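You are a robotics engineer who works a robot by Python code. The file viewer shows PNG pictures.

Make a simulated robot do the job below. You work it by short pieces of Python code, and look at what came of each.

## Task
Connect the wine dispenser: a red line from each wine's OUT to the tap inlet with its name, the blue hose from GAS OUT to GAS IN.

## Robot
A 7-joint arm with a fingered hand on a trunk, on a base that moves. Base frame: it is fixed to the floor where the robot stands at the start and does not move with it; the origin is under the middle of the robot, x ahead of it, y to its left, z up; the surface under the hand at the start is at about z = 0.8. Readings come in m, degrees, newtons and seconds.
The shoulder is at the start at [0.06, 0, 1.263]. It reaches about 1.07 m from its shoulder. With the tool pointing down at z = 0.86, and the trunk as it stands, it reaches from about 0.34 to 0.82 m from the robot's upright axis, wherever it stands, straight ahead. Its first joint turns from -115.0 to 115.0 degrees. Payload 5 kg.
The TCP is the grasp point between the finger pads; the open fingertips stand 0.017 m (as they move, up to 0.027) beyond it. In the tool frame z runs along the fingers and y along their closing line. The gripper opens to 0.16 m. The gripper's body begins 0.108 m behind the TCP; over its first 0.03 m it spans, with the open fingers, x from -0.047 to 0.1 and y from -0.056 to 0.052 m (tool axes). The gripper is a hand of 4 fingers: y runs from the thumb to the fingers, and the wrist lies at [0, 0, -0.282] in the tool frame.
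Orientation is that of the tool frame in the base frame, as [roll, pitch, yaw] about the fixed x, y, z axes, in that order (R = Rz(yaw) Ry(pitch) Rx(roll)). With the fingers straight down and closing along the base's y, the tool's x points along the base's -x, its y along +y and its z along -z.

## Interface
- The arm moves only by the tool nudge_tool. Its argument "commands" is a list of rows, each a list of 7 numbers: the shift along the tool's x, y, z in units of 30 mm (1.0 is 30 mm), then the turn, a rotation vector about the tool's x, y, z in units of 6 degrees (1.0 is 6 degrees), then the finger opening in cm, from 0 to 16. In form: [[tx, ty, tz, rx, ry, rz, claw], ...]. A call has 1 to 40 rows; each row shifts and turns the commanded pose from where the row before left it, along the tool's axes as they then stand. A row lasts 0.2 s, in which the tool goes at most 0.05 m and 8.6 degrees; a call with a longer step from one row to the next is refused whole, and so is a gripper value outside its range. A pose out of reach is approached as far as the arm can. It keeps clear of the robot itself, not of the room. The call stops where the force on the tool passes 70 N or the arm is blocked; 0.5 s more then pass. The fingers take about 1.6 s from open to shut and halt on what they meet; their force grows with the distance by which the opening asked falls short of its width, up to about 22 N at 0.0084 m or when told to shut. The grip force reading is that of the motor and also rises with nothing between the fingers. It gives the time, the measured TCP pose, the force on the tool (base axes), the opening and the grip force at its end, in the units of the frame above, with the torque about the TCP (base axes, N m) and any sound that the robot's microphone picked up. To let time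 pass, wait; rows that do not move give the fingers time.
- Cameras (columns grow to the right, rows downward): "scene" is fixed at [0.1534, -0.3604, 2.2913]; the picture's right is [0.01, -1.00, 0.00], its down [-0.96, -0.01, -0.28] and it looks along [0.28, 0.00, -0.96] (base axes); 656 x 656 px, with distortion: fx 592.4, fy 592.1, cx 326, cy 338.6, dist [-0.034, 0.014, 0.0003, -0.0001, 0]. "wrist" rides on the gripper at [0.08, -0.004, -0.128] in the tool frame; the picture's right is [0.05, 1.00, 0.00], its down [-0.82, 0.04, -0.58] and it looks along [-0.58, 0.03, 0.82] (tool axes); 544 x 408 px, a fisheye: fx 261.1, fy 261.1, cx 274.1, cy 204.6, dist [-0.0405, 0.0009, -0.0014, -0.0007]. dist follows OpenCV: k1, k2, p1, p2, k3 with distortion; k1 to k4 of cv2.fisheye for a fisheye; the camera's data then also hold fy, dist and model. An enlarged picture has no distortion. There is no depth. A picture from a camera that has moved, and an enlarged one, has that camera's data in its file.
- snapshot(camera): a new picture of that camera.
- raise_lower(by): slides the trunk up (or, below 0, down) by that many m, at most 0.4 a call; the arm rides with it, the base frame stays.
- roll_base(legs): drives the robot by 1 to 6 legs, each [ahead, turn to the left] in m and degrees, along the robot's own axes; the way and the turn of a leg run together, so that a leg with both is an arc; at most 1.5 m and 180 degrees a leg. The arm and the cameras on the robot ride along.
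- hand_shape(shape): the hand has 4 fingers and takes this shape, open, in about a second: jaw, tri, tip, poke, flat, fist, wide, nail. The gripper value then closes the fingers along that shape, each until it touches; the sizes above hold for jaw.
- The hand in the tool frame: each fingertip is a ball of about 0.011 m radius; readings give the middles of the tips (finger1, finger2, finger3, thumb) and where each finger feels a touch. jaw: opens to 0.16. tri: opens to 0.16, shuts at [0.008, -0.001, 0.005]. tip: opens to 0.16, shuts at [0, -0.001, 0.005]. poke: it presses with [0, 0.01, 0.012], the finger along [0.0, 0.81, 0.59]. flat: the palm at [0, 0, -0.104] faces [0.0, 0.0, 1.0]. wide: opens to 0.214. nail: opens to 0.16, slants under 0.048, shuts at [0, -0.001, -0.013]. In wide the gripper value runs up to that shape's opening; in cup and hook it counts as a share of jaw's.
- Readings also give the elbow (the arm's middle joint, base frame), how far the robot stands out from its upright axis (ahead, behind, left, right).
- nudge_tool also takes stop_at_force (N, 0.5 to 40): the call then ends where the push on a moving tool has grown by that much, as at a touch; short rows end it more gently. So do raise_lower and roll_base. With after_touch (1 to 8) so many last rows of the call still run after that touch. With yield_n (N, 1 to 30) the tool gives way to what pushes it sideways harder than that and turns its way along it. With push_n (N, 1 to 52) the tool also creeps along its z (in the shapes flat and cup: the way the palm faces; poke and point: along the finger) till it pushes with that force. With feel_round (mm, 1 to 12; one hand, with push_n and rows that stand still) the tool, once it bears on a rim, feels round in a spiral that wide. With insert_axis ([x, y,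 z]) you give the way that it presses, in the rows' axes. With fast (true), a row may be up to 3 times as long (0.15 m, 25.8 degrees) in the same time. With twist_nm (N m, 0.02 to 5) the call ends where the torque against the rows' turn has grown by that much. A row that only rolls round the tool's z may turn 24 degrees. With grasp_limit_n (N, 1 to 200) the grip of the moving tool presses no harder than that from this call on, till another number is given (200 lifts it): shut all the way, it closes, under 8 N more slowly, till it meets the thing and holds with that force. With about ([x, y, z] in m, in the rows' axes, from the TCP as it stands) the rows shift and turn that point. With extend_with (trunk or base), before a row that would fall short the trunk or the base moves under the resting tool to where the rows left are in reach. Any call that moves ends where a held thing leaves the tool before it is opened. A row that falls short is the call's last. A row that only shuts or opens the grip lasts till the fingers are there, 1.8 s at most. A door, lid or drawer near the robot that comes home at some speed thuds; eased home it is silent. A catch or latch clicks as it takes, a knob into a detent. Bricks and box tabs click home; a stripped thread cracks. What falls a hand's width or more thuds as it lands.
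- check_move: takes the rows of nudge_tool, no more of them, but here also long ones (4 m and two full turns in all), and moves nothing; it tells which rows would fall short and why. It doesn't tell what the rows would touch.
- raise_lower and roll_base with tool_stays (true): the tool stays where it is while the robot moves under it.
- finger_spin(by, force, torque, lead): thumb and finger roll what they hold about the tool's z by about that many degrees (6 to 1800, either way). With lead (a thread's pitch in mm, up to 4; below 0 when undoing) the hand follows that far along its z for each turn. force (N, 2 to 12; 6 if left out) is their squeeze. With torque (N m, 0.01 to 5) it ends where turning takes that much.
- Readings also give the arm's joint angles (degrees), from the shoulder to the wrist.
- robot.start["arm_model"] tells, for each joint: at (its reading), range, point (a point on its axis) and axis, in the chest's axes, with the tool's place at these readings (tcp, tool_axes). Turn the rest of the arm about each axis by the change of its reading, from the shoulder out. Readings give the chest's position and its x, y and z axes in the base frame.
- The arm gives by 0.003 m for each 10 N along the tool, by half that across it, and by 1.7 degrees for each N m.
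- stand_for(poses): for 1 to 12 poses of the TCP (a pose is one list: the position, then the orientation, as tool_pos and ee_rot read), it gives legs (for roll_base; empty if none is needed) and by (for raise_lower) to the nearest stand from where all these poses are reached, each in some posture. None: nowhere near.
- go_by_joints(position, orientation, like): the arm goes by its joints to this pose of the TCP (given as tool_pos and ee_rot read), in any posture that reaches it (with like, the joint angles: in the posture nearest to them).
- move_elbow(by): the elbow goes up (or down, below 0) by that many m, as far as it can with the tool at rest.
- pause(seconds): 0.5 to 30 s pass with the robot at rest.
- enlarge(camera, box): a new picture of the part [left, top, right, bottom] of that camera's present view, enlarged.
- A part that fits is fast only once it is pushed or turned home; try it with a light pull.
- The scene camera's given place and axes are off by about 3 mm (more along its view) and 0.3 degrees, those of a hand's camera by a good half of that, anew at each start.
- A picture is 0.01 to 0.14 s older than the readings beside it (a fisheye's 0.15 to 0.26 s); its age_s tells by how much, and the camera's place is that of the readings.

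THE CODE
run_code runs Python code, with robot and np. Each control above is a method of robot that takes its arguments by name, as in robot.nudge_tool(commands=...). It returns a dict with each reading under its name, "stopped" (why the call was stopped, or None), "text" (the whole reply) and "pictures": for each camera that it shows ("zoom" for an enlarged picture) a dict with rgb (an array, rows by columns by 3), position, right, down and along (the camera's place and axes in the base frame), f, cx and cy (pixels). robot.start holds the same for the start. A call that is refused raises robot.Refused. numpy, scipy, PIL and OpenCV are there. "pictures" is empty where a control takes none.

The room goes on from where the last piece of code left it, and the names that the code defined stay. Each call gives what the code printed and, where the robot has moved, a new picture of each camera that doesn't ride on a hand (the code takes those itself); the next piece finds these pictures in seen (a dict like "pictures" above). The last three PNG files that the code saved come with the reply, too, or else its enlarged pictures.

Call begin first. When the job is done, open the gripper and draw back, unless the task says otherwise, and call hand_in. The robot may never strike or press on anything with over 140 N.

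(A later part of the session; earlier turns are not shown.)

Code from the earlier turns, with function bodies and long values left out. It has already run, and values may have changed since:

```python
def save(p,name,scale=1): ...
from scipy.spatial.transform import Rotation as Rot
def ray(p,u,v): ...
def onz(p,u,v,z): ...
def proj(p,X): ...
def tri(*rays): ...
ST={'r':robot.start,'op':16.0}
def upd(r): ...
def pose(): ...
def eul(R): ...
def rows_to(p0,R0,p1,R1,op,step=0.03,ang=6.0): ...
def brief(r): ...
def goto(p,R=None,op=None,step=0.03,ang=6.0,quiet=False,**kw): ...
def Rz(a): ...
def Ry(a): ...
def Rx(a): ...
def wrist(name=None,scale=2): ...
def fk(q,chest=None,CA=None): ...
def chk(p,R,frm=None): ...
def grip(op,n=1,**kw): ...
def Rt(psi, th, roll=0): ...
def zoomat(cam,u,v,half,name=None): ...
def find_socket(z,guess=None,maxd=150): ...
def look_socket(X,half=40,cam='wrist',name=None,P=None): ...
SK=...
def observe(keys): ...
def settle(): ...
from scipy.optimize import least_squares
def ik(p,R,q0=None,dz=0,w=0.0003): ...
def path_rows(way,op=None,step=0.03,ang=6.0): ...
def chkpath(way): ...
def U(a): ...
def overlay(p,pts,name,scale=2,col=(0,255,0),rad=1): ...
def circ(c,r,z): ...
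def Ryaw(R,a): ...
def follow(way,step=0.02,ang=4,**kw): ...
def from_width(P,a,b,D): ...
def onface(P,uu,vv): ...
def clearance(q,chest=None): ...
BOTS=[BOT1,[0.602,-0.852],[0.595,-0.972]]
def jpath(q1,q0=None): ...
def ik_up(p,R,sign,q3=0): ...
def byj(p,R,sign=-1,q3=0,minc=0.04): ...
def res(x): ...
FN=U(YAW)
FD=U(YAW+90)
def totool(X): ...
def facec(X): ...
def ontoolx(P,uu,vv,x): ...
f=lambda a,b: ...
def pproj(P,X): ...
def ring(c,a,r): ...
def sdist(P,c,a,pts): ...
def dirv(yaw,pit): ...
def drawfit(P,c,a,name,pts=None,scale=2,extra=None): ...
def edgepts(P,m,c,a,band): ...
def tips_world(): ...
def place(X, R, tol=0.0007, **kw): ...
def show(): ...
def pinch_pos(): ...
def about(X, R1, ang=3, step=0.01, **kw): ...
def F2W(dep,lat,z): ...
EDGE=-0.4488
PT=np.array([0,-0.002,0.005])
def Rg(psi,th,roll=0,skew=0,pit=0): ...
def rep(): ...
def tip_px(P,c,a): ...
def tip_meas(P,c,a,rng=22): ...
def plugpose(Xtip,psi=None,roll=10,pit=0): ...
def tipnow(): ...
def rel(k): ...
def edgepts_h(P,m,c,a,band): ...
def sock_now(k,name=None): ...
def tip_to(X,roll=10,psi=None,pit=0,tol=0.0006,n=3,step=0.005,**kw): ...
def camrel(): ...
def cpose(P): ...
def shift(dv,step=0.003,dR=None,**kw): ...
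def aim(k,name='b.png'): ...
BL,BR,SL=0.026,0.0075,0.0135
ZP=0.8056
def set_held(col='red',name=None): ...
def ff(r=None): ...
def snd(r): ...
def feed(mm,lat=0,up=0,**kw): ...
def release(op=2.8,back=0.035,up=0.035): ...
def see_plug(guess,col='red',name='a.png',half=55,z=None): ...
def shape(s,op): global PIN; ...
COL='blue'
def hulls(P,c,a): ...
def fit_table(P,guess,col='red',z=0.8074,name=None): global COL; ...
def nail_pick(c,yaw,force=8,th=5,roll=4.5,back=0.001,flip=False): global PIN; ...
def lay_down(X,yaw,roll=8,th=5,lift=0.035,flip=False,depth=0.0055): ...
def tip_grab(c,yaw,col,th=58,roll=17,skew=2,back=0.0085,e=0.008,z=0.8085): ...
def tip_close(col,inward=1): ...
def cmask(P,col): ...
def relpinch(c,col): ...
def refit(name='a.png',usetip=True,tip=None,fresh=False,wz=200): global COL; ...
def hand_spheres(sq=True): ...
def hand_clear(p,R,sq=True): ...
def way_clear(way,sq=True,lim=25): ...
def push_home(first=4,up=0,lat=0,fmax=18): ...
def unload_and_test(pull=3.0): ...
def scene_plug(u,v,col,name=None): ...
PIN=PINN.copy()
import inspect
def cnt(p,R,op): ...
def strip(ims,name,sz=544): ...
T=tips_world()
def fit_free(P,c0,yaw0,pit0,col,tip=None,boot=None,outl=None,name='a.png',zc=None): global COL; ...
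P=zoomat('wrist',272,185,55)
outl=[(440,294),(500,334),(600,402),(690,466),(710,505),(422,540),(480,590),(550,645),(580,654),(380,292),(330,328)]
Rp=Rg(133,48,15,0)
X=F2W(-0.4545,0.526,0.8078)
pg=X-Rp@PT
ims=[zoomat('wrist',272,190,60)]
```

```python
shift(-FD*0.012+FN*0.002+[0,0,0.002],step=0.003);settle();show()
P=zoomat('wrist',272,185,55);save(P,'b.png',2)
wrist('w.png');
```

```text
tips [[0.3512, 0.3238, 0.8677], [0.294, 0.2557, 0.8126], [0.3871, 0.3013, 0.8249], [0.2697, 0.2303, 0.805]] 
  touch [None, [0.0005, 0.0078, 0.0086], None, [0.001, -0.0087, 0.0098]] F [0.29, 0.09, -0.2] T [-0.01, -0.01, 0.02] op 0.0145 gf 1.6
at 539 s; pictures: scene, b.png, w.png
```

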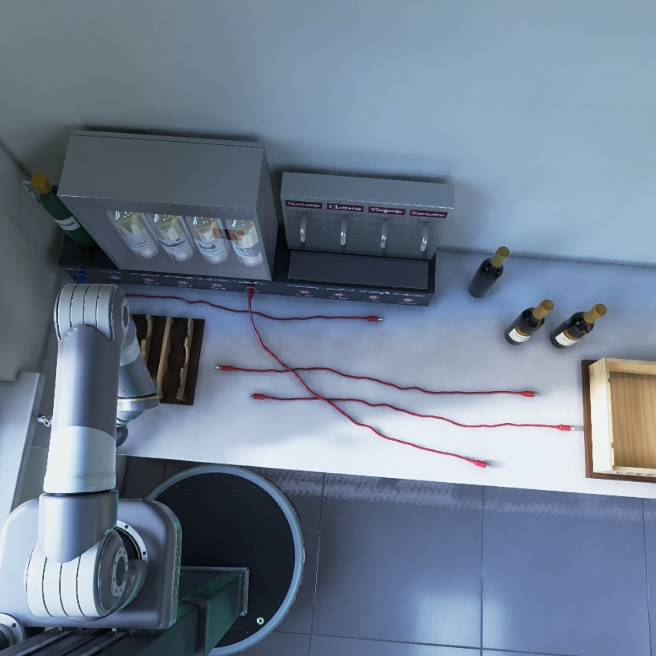

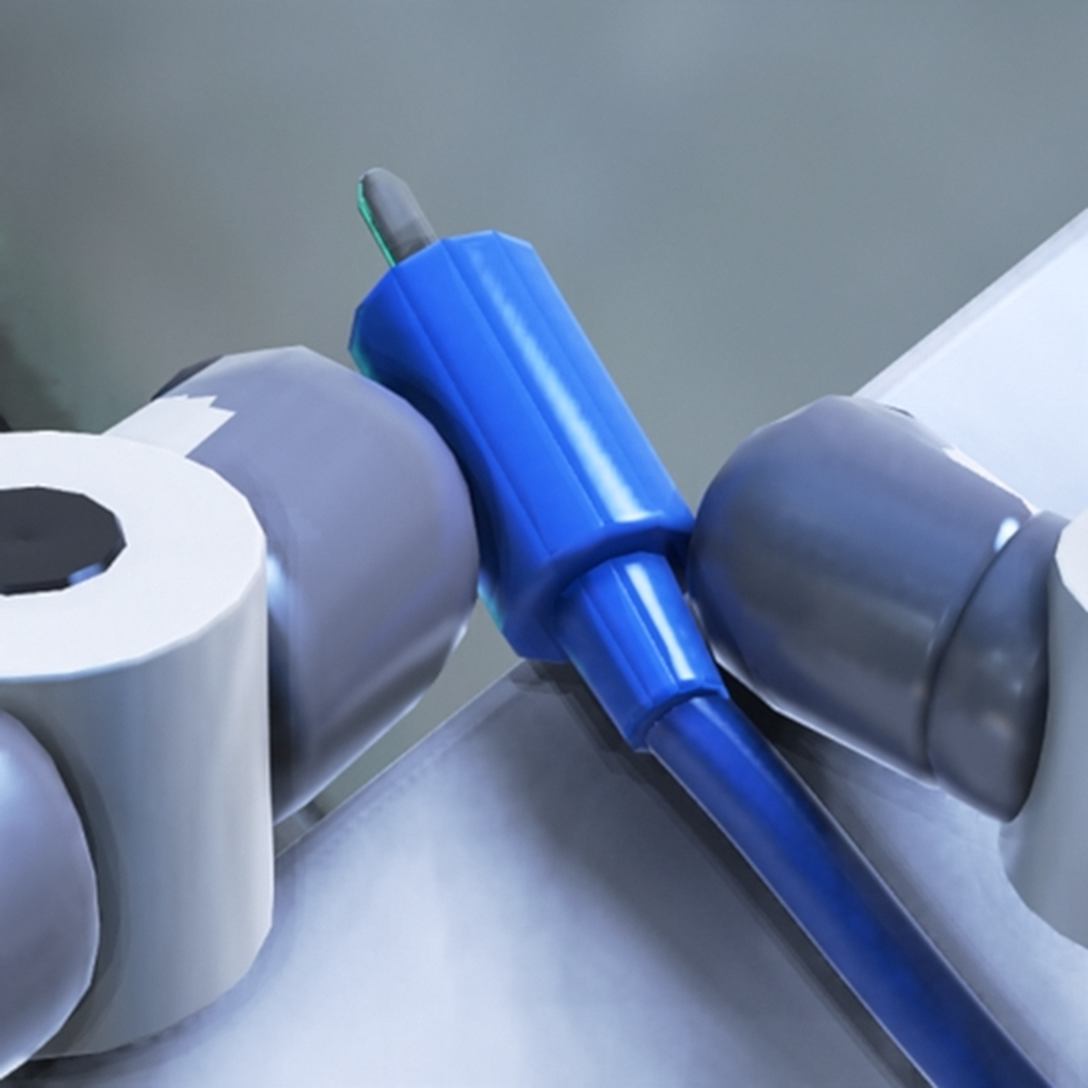

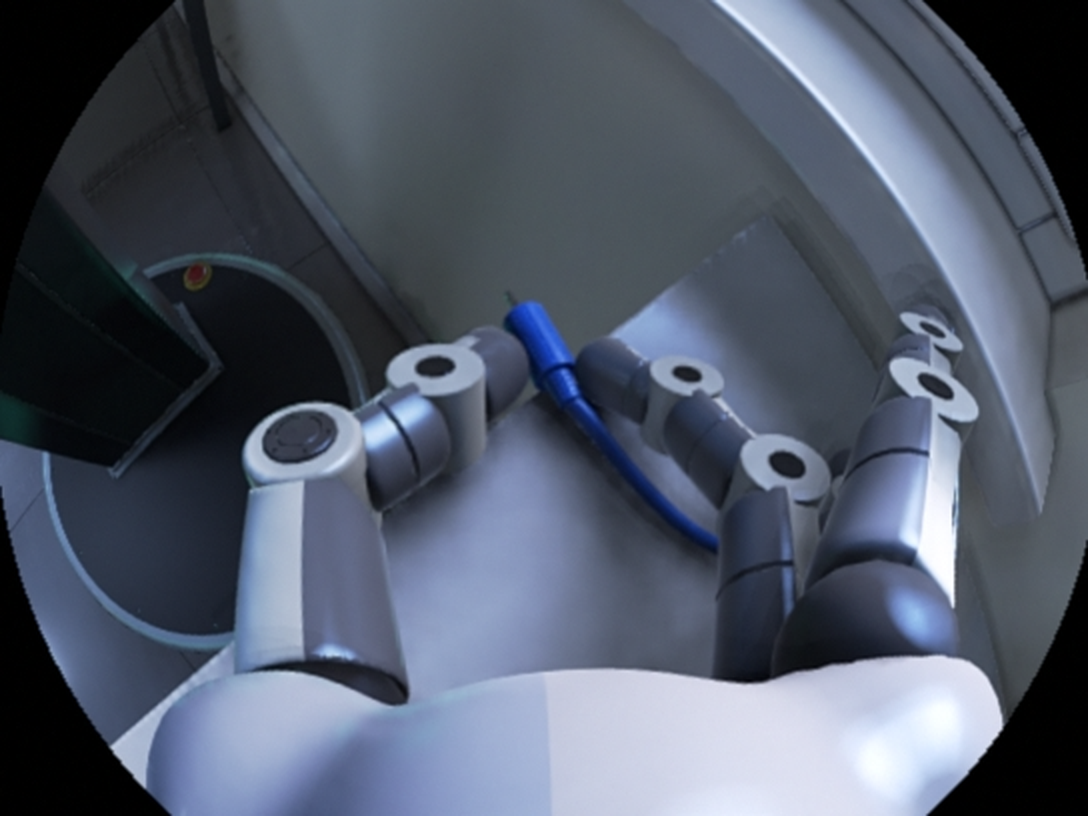

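```python
outl=[(545,265),(600,362),(650,450),(692,522),(490,232),(445,240),(395,266),(356,310),(350,345),(485,600),(512,650),(545,660),(700,630),(600,700)]
c,a=fit_free(P,F2W(-0.458,0.52,0.803),155,-20,'blue',tip=(378,180),boot=(682,712),outl=outl)
def relrep(P,c,a):
    p,R=cpose(P);t=np.array(ST['r']['fingertips']);cl=R.T@(c-p);al=R.T@a
    print('theta',np.degrees(np.arctan2(al[2],al[0])).round(1),'skew',-np.degrees(np.arcsin(al[1])).round(1))
    n=np.cross(al,[0,1,0]);n/=np.linalg.norm(n)
    for nm,i in (('finger',1),('thumb',3)):
        v=t[i]-cl;print(nm,'axial',(v@al*1000).round(1),'radial',(np.linalg.norm(v-al*(v@al))*1000).round(1),'off',(v@n*1000).round(1))
relrep(P,c,a)
```

```text
centre [-0.4612  0.5234  0.8031] yaw 156.1 pitch -22.5 res 3.7 rear [-0.4499  0.5193  0.8081]
theta 66.2 skew 26.4
finger axial -18.8 radial 12.9 off -3.2
thumb axial -4.7 radial 21.1 off -4.0
at 539 s; pictures: a.png
```

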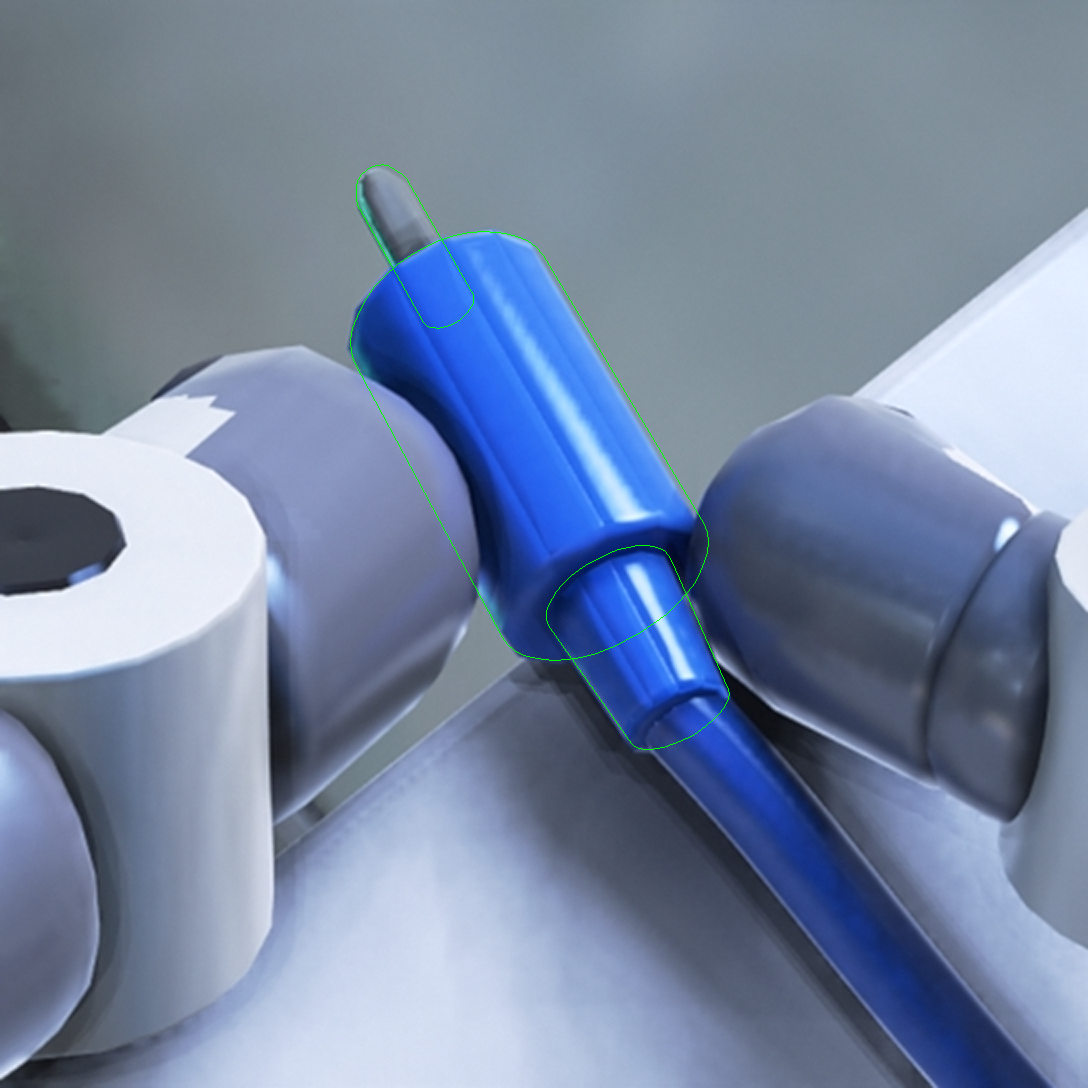

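```python
def hand_clear(p,R,sq=True):
    C,rad=hand_spheres(sq);Wc=p+C@R.T;v=Wc-SK['mt'];Q=np.stack([v@FN,v@FD,Wc[:,2]],1)
    def box(lo,hi): return np.linalg.norm(np.maximum(np.maximum(np.array(lo)-Q,Q-np.array(hi)),0),axis=1)-rad
    o=dict(rack=box([-0.315,0.29,0.7],[-0.08,0.468,0.841]),counter=box([EDGE,-2,0.75],[1,1,0.8]),plinth=box([0,-0.32,0.7],[0.2,0.63,0.895]),cab=box([0,0.06,0.7],[0.2,0.475,1.35]),wall=0.657-Q[:,1]-rad,sill=box([-1.2,0.62,0.82],[-0.26,0.8,0.89]))
    o['bottle']=np.min([np.linalg.norm(Wc-np.c_[np.full(len(Wc),b[0]),np.full(len(Wc),b[1]),np.clip(Wc[:,2],0.8,1.04)],axis=1)-rad-0.029 for b in BOTS],axis=0)
    return {k:(round(float(x.min())*1000),int(x.argmin())) for k,x in o.items()}
def pw(X,R): return (np.array(X)-R@PIN,R)
way=[pw(F2W(-0.450,0.495,0.813),Rg(133,42,13)),pw(F2W(-0.446,0.47,0.8155),Rg(142,32,8)),pw(F2W(-0.444,0.468,0.8155),Rg(152,28,6))]
print(way_clear(way,False),chkpath(way))
for yaw in (170,185): print(ik(*pw(F2W(-0.444,0.47,0.813),Rg(yaw,25,3))))
```

```text
{'counter': (2, 17), 'sill': (7, 0)} 4 rows: every row is in reach
(array([ -32.7,   69.3,   -6.9,  115.8, -109.6,  -31.9,   73.4]), 0.0, array([[0.379, 0.199, 1.465],
       [0.405, 0.164, 1.073]]))
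(array([ -40.1,   70. ,  -10.6,  113.1, -116.4,  -35.4,   73. ]), 0.0, array([[0.353, 0.237, 1.461],
       [0.41 , 0.195, 1.073]]))
at 539 s; pictures: scene
```

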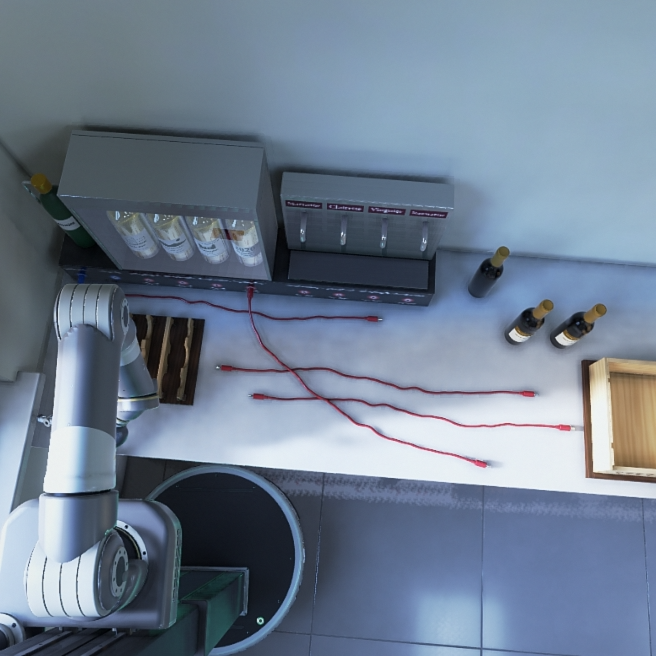

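```python
way=[pw(F2W(-0.450,0.495,0.8135),Rg(133,50,14)),pw(F2W(-0.444,0.465,0.8175),Rg(138,52,12)),pw(F2W(-0.442,0.472,0.8175),Rg(140,52,12))]
print(way_clear(way,False))
follow(way,step=0.005,ang=2,stop_at_force=3);settle();show()
ims=[zoomat('wrist',272,190,75)]
for op in (1.9,2.6,3.6):
    grip(op)
    if op!=1.9: ims.append(zoomat('wrist',272,190,75))
strip(ims,'a.png');wrist('w.png');
```

```text
{'rack': (18, 9), 'counter': (2, 17), 'sill': (7, 0)}
t=541.8 pos=[0.2958, 0.1965, 0.8216] rot=[161.0, -50.2, 154.9] F=[0.7, -0.5, -0.3] op=0.0132 gf=1.0 stop=None [-4.3, 80.9, -0.4, 105.7, -106.4, -57.6, 82.8]
  tips [[0.3581, 0.2873, 0.8753], [0.3032, 0.2135, 0.8206], [0.3981, 0.2718, 0.8324], [0.2816, 0.184, 0.8152]] 
  touch [None, [-0.0021, 0.0096, 0.0065], None, [-0.0005, -0.0086, 0.0106]] F [-0.01, 0.42, -0.25] T [0.01, -0.02, -0.02] op 0.0132 gf 0.4
t=543.5 pos=[0.2959, 0.1965, 0.8215] rot=[161.0, -50.2, 154.7] F=[0.2, -0.1, 0.2] op=0.0178 gf=0.0 stop=None [[0.0305, 0.1232, -0.0141], [0.0001, 0.02, 0.0074], [-0.0313, 0.1214, -0.0127], [0.0005, -0.0227, 0.0042]]
t=544.0 pos=[0.2959, 0.1965, 0.8215] rot=[161.0, -50.2, 154.8] F=[1.0, 0.5, -0.1] op=0.0237 gf=0.1 stop=None [[0.0301, 0.1238, -0.0144], [-0.0003, 0.0227, 0.0068], [-0.0298, 0.1219, -0.0118], [0.0007, -0.0257, 0.0041]]
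t=544.9 pos=[0.2959, 0.1965, 0.8215] rot=[161.0, -50.1, 154.7] F=[-1.0, -0.4, -0.7] op=0.0333 gf=0.1 stop=None [[0.0301, 0.1238, -0.0144], [-0.0007, 0.0276, 0.0067], [-0.0298, 0.1219, -0.0118], [0.0, -0.0293, 0.0044]]
at 545 s; pictures: scene, a.png, w.png
```

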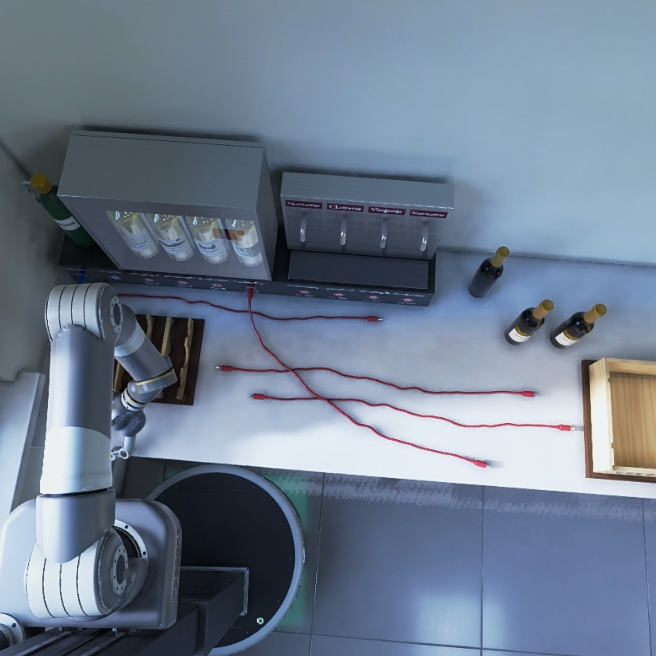

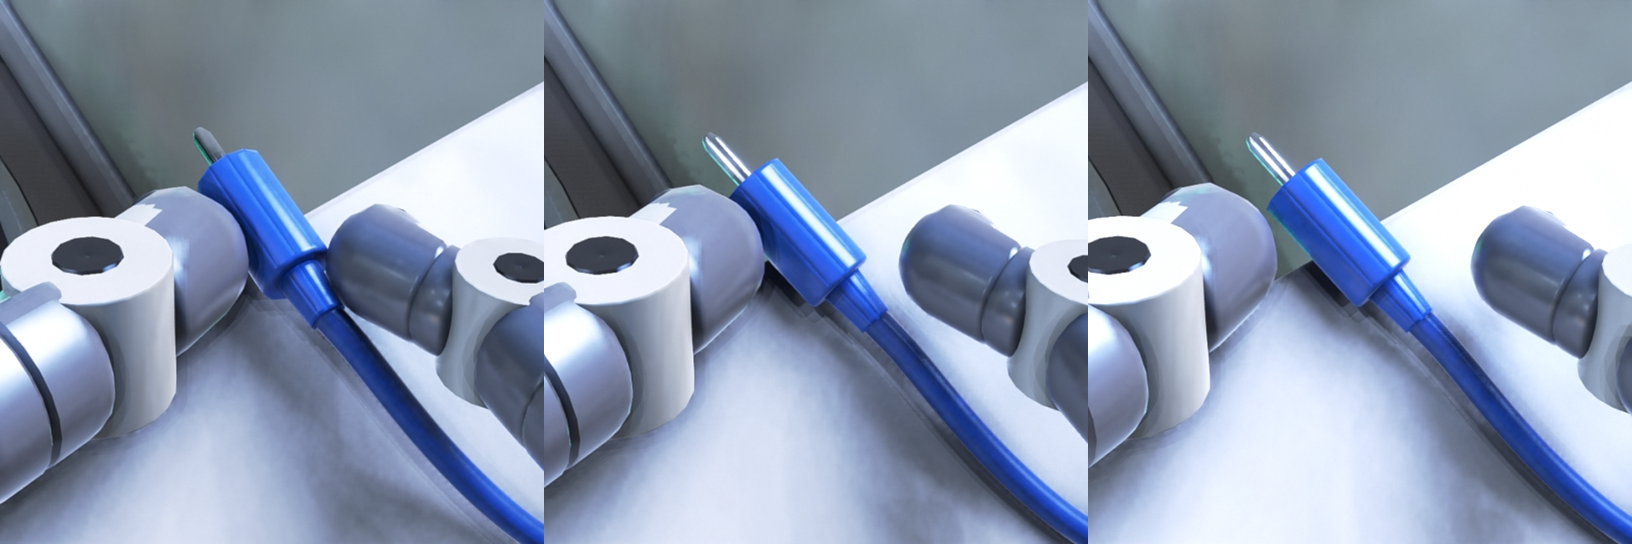

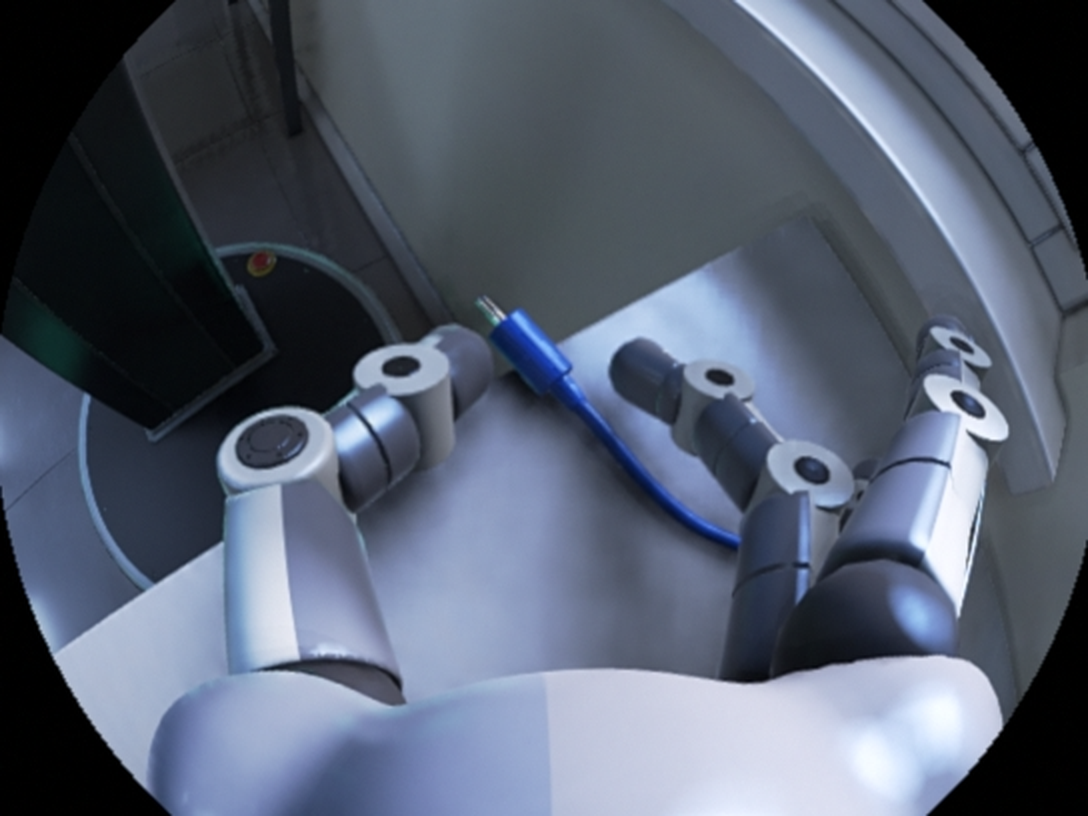

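```python
c,yaw,e=see_plug(F2W(-0.449,0.475,ZP),'blue','a.png')
Rp=Rg(yaw,30,4)
fc=facec(c-U(yaw)*0.008)
way=[pw(F2W(-0.442,0.472,0.835),Rg(140,52,12)),pw(F2W(fc[0],min(fc[1],0.474),0.835),Rp)]
print(way_clear(way,False),chkpath(way),hand_clear(*pw(F2W(fc[0],fc[1],0.8125),Rp),False))
```

```text
plug [0.2827 0.2042 0.8056] -174.1 0.6 face [-0.4498  0.4778  0.8056]
{'rack': (20, 11), 'counter': (1, 17), 'sill': (5, 7)} 6 rows: every row is in reach {'rack': (63, 13), 'counter': (-1, 17), 'plinth': (286, 24), 'cab': (243, 24), 'wall': (37, 7), 'sill': (0, 7), 'bottle': (930, 24)}
at 545 s; pictures: scene, a.png
```

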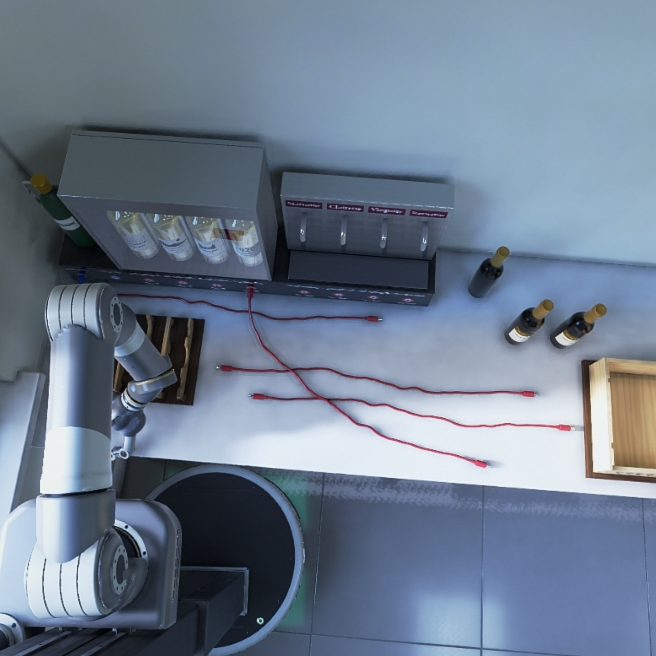

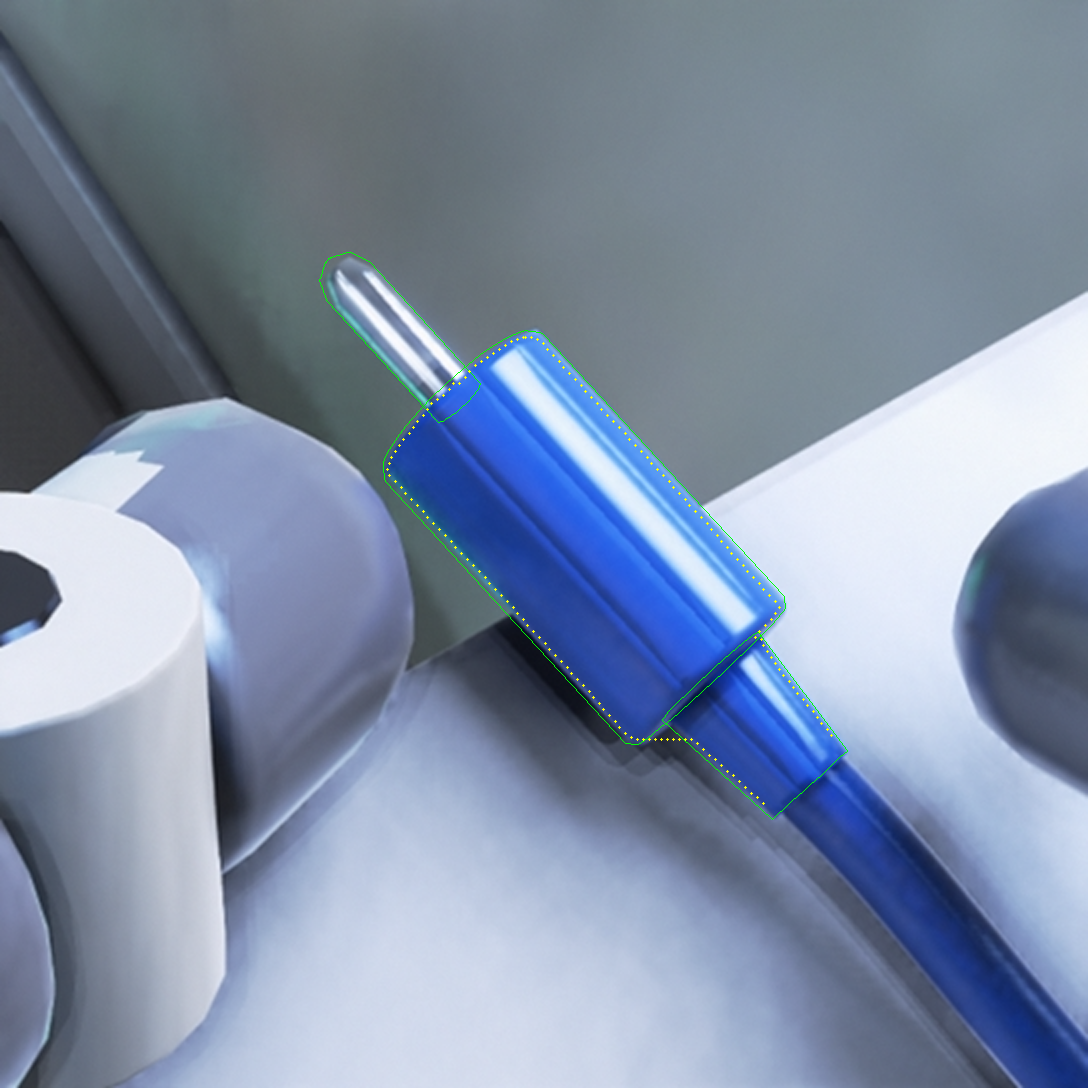

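```python
Rp=Rg(183,35,3)
way=[pw(F2W(-0.442,0.472,0.832),Rg(140,52,12)),pw(F2W(-0.4425,0.4715,0.832),Rp)]
print(way_clear(way,False));follow(way,step=0.008,ang=4,stop_at_force=3)
X=F2W(-0.4425,0.4725,0.8135)
place(X,Rp,step=0.004,tol=0.0008,stop_at_force=3);settle();show()
o=relpinch(c,'blue');print(ST['r']['joint angles'],ST['r']['elbow'])
```

```text
{'rack': (20, 11), 'counter': (1, 17), 'sill': (8, 7)}
t=549.1 pos=[0.2911, 0.1987, 0.8366] rot=[176.1, -35.0, -174.5] F=[0.0, 0.8, -0.1] op=0.0333 gf=0.1 stop=None [-35.8, 71.2, -9.7, 106.4, -125.7, -50.0, 88.5]
pinch [0.2888 0.1975 0.8174] err [-0.8 -1.   3.9] t=550.7 pos=[0.2916, 0.1994, 0.8216] rot=[176.1, -35.0, -174.5] F=[0.3, -0.2, 0.4] op=0.0341 gf=0.1 stop=stopped in row 5: the force on the tool changed by as much as was asked; the commanded pose now lies on the row's line, as far along as the tool got
  tips [[0.2688, 0.3202, 0.8575], [0.2866, 0.2272, 0.8173], [0.3157, 0.3232, 0.8209], [0.2911, 0.1683, 0.8169]] 
  touch [None, None, None, [-0.0077, -0.0338, 0.0184]] F [-0.04, -0.02, 0.72] T [-0.05, 0.0, 0.0] op 0.0344 gf 0.0
plug rel pinch (along, lateral, up) mm [  6.5  -5.8 -12.8] yaw -173.8
[-35.9, 73.3, -9.5, 104.5, -125.3, -49.7, 88.4] [0.3737, 0.2167, 1.435]
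at 551 s; pictures: scene, a.png
```

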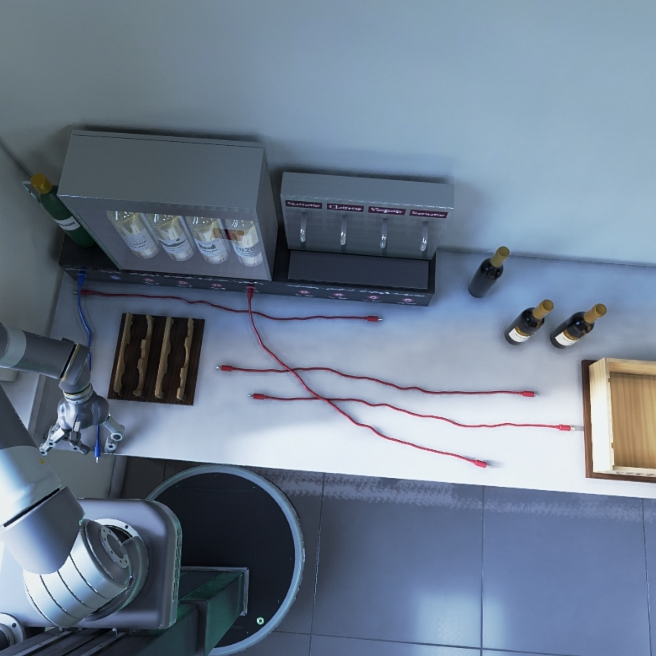

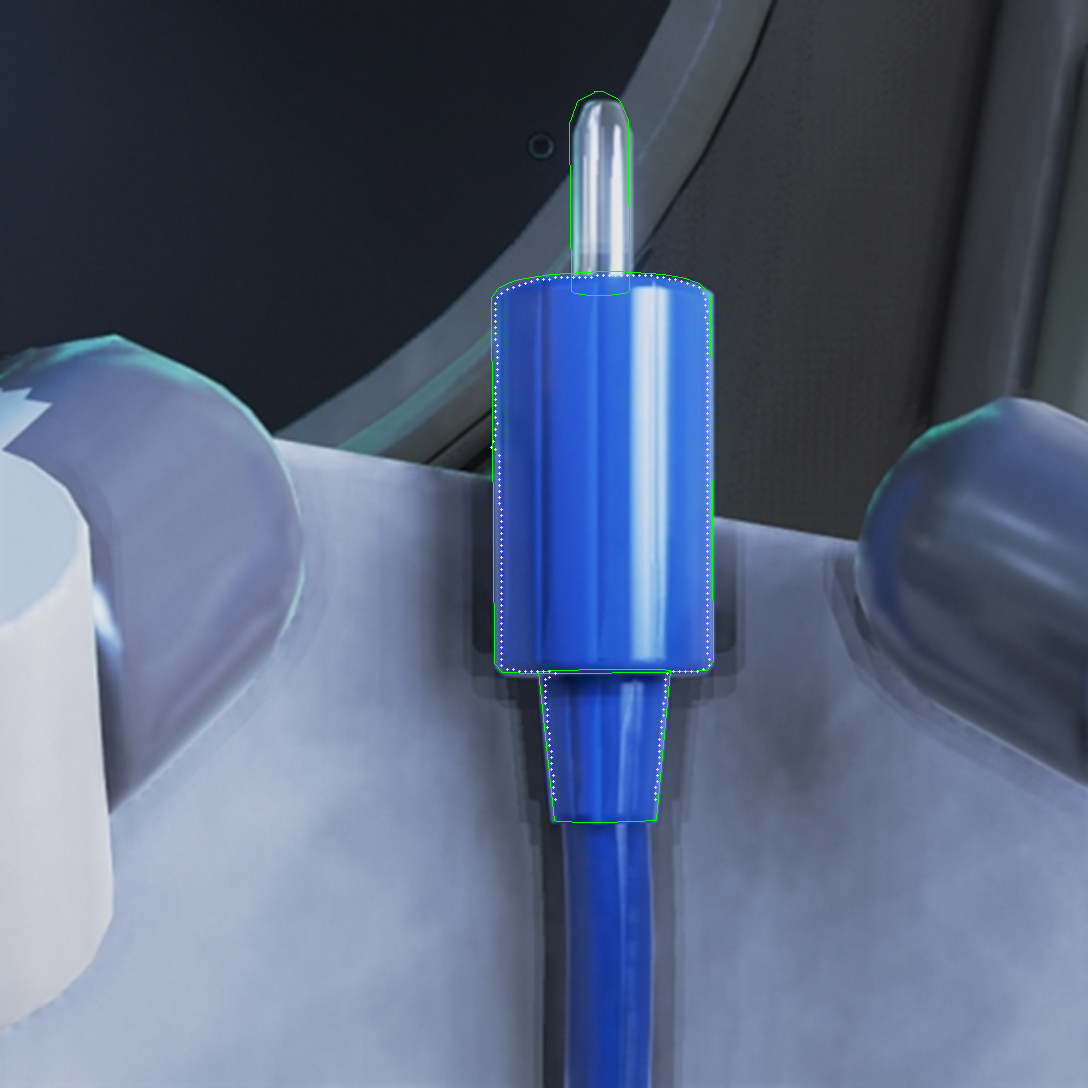

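```python
shift(FD*0.002+FN*0.0005,step=0.002)
grip(2.4);grip(1.8)
ST['op']=0;upd(robot.nudge_tool(commands=[[0,0,0,0,0,0,0]]*3,grasp_limit_n=2));show()
P=zoomat('wrist',272,185,55);save(P,'b.png',2)
```

```text
t=553.0 pos=[0.2909, 0.2021, 0.822] rot=[176.1, -35.0, -174.5] F=[0.4, 0.3, -0.3] op=0.0235 gf=0.0 stop=None [[0.0296, 0.1219, -0.0131], [-0.0005, 0.0182, 0.0048], [-0.0296, 0.1218, -0.0126], [0.0, -0.0231, 0.0032]]
t=553.9 pos=[0.2909, 0.2021, 0.822] rot=[176.1, -35.0, -174.5] F=[0.1, -0.4, -0.2] op=0.0176 gf=0.1 stop=None [[0.0296, 0.1219, -0.0131], [-0.0003, 0.0147, 0.0044], [-0.0301, 0.1216, -0.0136], [-0.0004, -0.0196, 0.0025]]
  tips [[0.2649, 0.3156, 0.8522], [0.2861, 0.2143, 0.8167], [0.3138, 0.3206, 0.8171], [0.2899, 0.1889, 0.8185]] 
  touch [None, [-0.0029, 0.0035, 0.0095], None, [-0.0031, -0.0068, 0.0095]] F [-0.06, 0.31, 0.61] T [-0.01, -0.01, -0.02] op 0.0014 gf 1.5
at 555 s; pictures: scene, b.png
```

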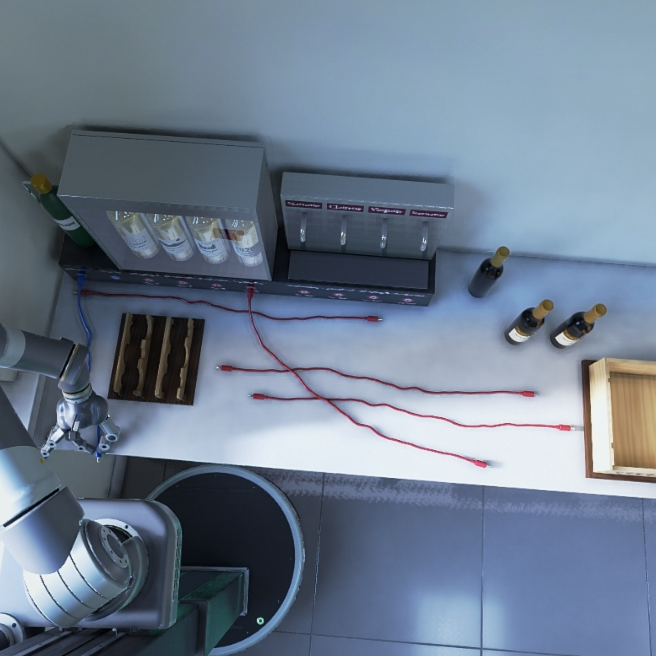

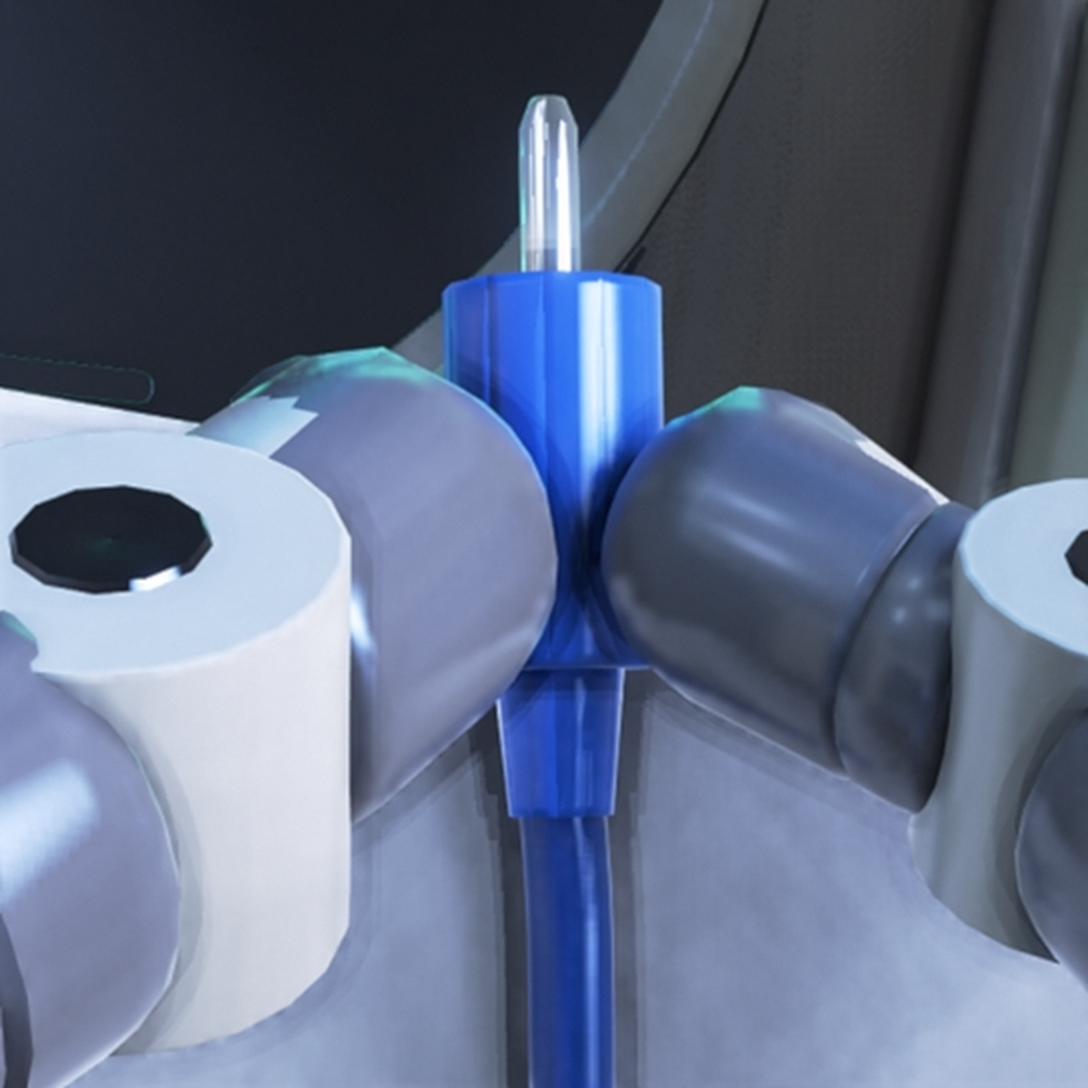

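```python
p,R=pose();print(facec(p+R@PT))
way=[pw(F2W(-0.441,0.474,0.817),Rg(170,37,3)),pw(F2W(-0.440,0.477,0.8165),Rg(158,40,4)),pw(F2W(-0.439,0.487,0.816),Rg(146,42,5))]
print(way_clear(way,False))
ims=[]
for w in way:
    about(w[0]+w[1]@PT,w[1],ang=2,step=0.003);settle();show();ims.append(zoomat('wrist',272,190,60))
strip(ims,'a.png')
```

```text
[-0.4439  0.4742  0.8182]
{'counter': (2, 17), 'sill': (5, 7)}
t=557.3 pos=[0.2941, 0.2004, 0.8228] rot=[176.5, -37.0, 171.9] F=[-1.4, 0.9, 4.4] op=0.0015 gf=2.4 stop=None [-29.9, 73.7, -8.2, 105.5, -119.2, -50.5, 91.0]
  tips [[0.2959, 0.3157, 0.8526], [0.292, 0.2132, 0.8171], [0.3436, 0.3102, 0.8156], [0.2898, 0.1876, 0.8191]] 
  touch [None, [-0.0032, 0.0047, 0.0099], None, [-0.003, -0.007, 0.0096]] F [-1.04, -0.03, 3.94] T [0.03, 0.03, -0.01] op 0.0015 gf 2.1
t=559.4 pos=[0.2957, 0.2018, 0.8215] rot=[175.0, -39.7, 161.3] F=[-1.8, -1.9, 8.9] op=0.0019 gf=1.7 stop=None [-23.2, 74.7, -6.0, 106.5, -113.5, -50.9, 90.7]
  tips [[0.3217, 0.3136, 0.8543], [0.296, 0.2152, 0.8163], [0.3659, 0.2999, 0.8151], [0.2888, 0.1905, 0.8176]] 
  touch [None, [-0.0042, 0.005, 0.0093], None, [-0.0026, -0.0073, 0.0097]] F [-1.57, -2.15, 10.01] T [-0.03, 0.09, 0.03] op 0.0019 gf 1.8
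t=561.6 pos=[0.2988, 0.2127, 0.8199] rot=[173.1, -42.1, 150.7] F=[-0.5, -3.7, 13.4] op=0.0026 gf=1.8 stop=None [-15.7, 76.2, -2.2, 108.0, -107.4, -48.9, 88.4]
  tips [[0.3479, 0.3152, 0.8561], [0.3015, 0.226, 0.8152], [0.3874, 0.2945, 0.815], [0.2879, 0.2018, 0.8153]] 
  touch [None, [-0.0038, 0.0055, 0.0083], None, [-0.0026, -0.0083, 0.0095]] F [-0.79, -4.15, 13.15] T [-0.06, 0.09, 0.02] op 0.0026 gf 2.4
at 562 s; pictures: scene, a.png
```

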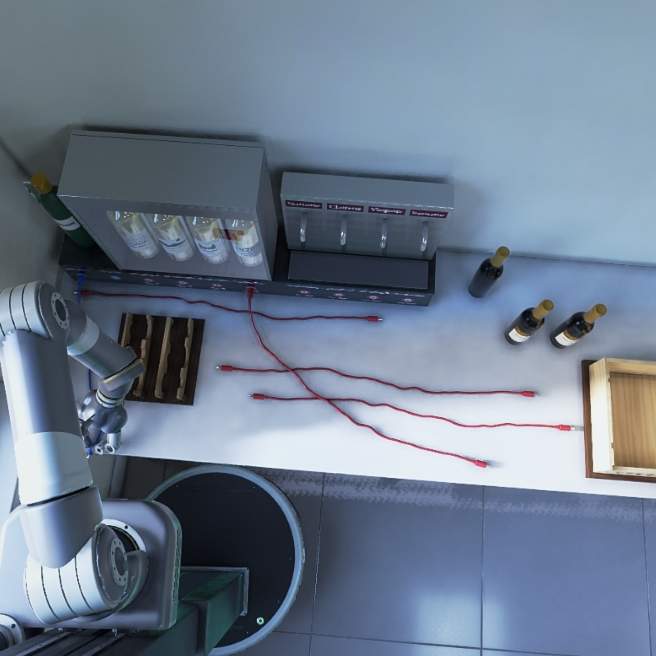

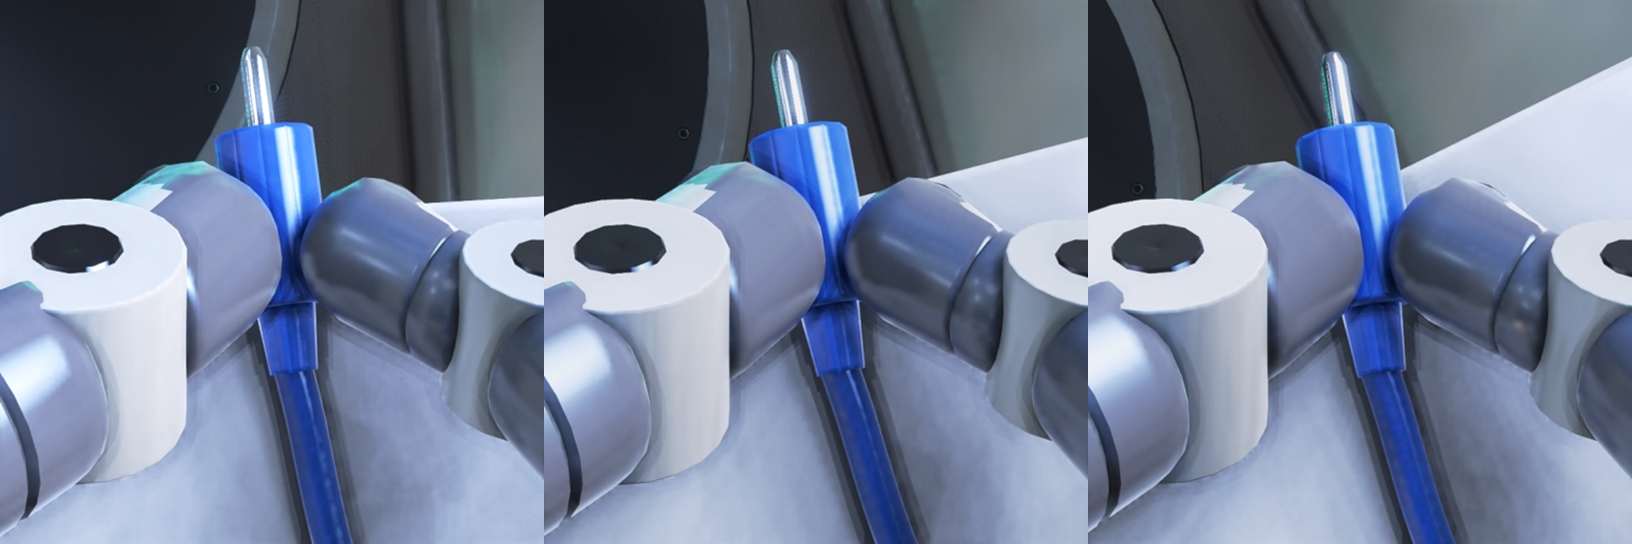

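```python
def relmove(X0,R0,X1,R1,ang=2,step=0.003,**kw):
    # rows that take the commanded pinch pose from (X0,R0) to (X1,R1), whatever the measured pose is
    rv=Rot.from_matrix(R0.T@R1).as_rotvec();n=int(max(1,np.ceil(np.degrees(np.linalg.norm(rv))/ang),np.ceil(np.linalg.norm(X1-X0)/step)))
    rows=[];pp,Rp_=X0-R0@PT,R0
    for i in range(1,n+1):
        Ri=R0@Rot.from_rotvec(rv*i/n).as_matrix();pi=X0+(X1-X0)*i/n-Ri@PT
        rows.append([*map(float,Rp_.T@(pi-pp)/0.03),*map(float,np.degrees(Rot.from_matrix(Rp_.T@Ri).as_rotvec())/6),float(ST['op'])]);pp,Rp_=pi,Ri
    r=upd(robot.nudge_tool(commands=rows+[[0,0,0,0,0,0,float(ST['op'])]]*3,**kw));p,R=pose();print('pinch',facec(p+R@PT),r['stopped']);show();return r
shift([0,0,0.003]);settle();show()
p,R=pose();X0=p+R@PT;print(facec(X0))
X1=F2W(-0.441,0.503,X0[2]);R1=Rg(132,46,5)
print(hand_clear(*pw(X1,R1),False))
relmove(X0,R,X1,R1);ims=[zoomat('wrist',272,190,60)]
X2=F2W(-0.4425,0.515,X0[2]);R2=Rg(120,50,7);print(hand_clear(*pw(X2,R2),False))
relmove(X1,R1,X2,R2);ims.append(zoomat('wrist',272,190,60));strip(ims,'a.png')
```

```text
tips [[0.3479, 0.3143, 0.8574], [0.3015, 0.2251, 0.8164], [0.3875, 0.2934, 0.8165], [0.2878, 0.2011, 0.8164]] 
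  touch [None, [-0.0041, 0.0053, 0.0091], None, [-0.0035, -0.0083, 0.0103]] F [-0.64, -3.34, 7.68] T [-0.07, 0.07, 0.01] op 0.0024 gf 1.9
[-0.4382  0.4869  0.8172]
{'rack': (28, 10), 'counter': (6, 17), 'plinth': (272, 24), 'cab': (249, 24), 'wall': (51, 0), 'sill': (14, 0), 'bottle': (802, 24)}
pinch [-0.4419  0.503   0.8174] None
  tips [[0.3695, 0.3136, 0.8577], [0.3015, 0.2396, 0.8166], [0.4011, 0.286, 0.8139], [0.2826, 0.2194, 0.8166]] 
  touch [None, [-0.0043, 0.0053, 0.0095], None, [-0.0033, -0.007, 0.0103]] F [0.25, -2.44, 6.52] T [-0.02, 0.04, 0.03] op 0.0022 gf 2.4
{'rack': (27, 9), 'counter': (8, 17), 'plinth': (298, 24), 'cab': (282, 24), 'wall': (61, 0), 'sill': (24, 0), 'bottle': (793, 24)}
pinch [-0.4413  0.515   0.8176] None
  tips [[0.3865, 0.3049, 0.8628], [0.3062, 0.2492, 0.8194], [0.4117, 0.2751, 0.8164], [0.2829, 0.2335, 0.8171]] 
  touch [None, [-0.0041, 0.0054, 0.0092], None, [-0.0038, -0.0066, 0.0104]] F [-0.4, -2.4, 7.05] T [0.04, 0.03, 0.04] op 0.0022 gf 2.1
at 567 s; pictures: scene, a.png
```

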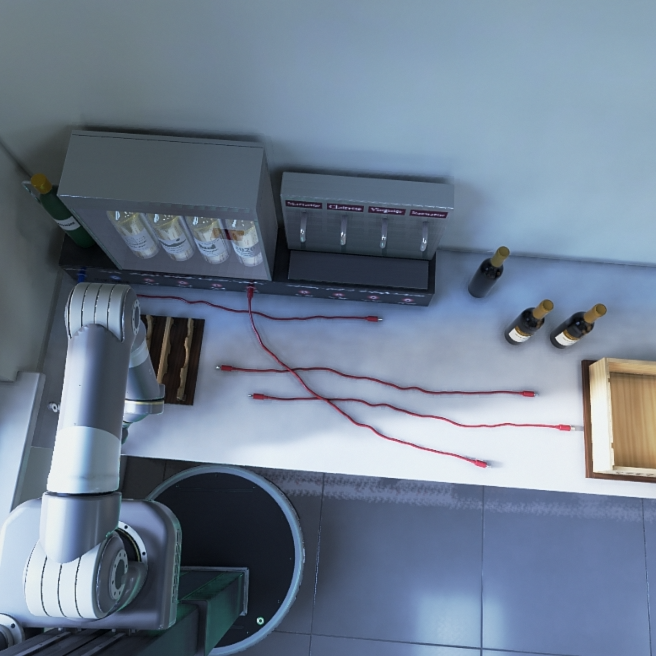

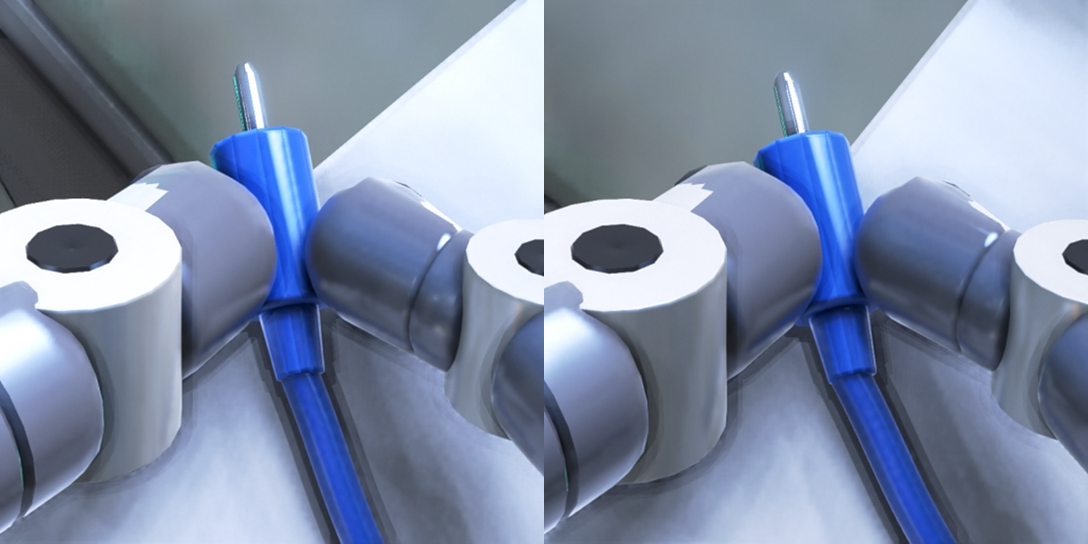

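```python
P=zoomat('wrist',272,185,55);p,R=cpose(P);X0=p+R@PT
c,yaw,e=fit_table(P,np.array([*(X0+U(128)*0.007)[:2],ZP]),'blue',ZP,'b.png');print(facec(c),yaw,e)
v=c-X0;print('rel',(np.array([v@U(yaw),v@U(yaw+90),v[2]])*1000).round(1))
Xf=X0+U(yaw+90)*(v@U(yaw+90));Xf[2]=0.8085;Rf=Rg(120,58,17);print(facec(Xf),cnt(*pw(Xf,Rf),1.3),hand_clear(*pw(Xf,Rf),True))
```

```text
[-0.4514  0.5336  0.8056] 109.5259216984354 5.08998822957094
rel [ 21.1   1.6 -12.1]
[-0.443   0.5143  0.8085] [20.  3.  0.  3. 11.] {'rack': (27, 11), 'counter': (-4, 17), 'plinth': (293, 24), 'cab': (288, 24), 'wall': (72, 0), 'sill': (35, 0), 'bottle': (766, 24)}
at 567 s; pictures: b.png
```

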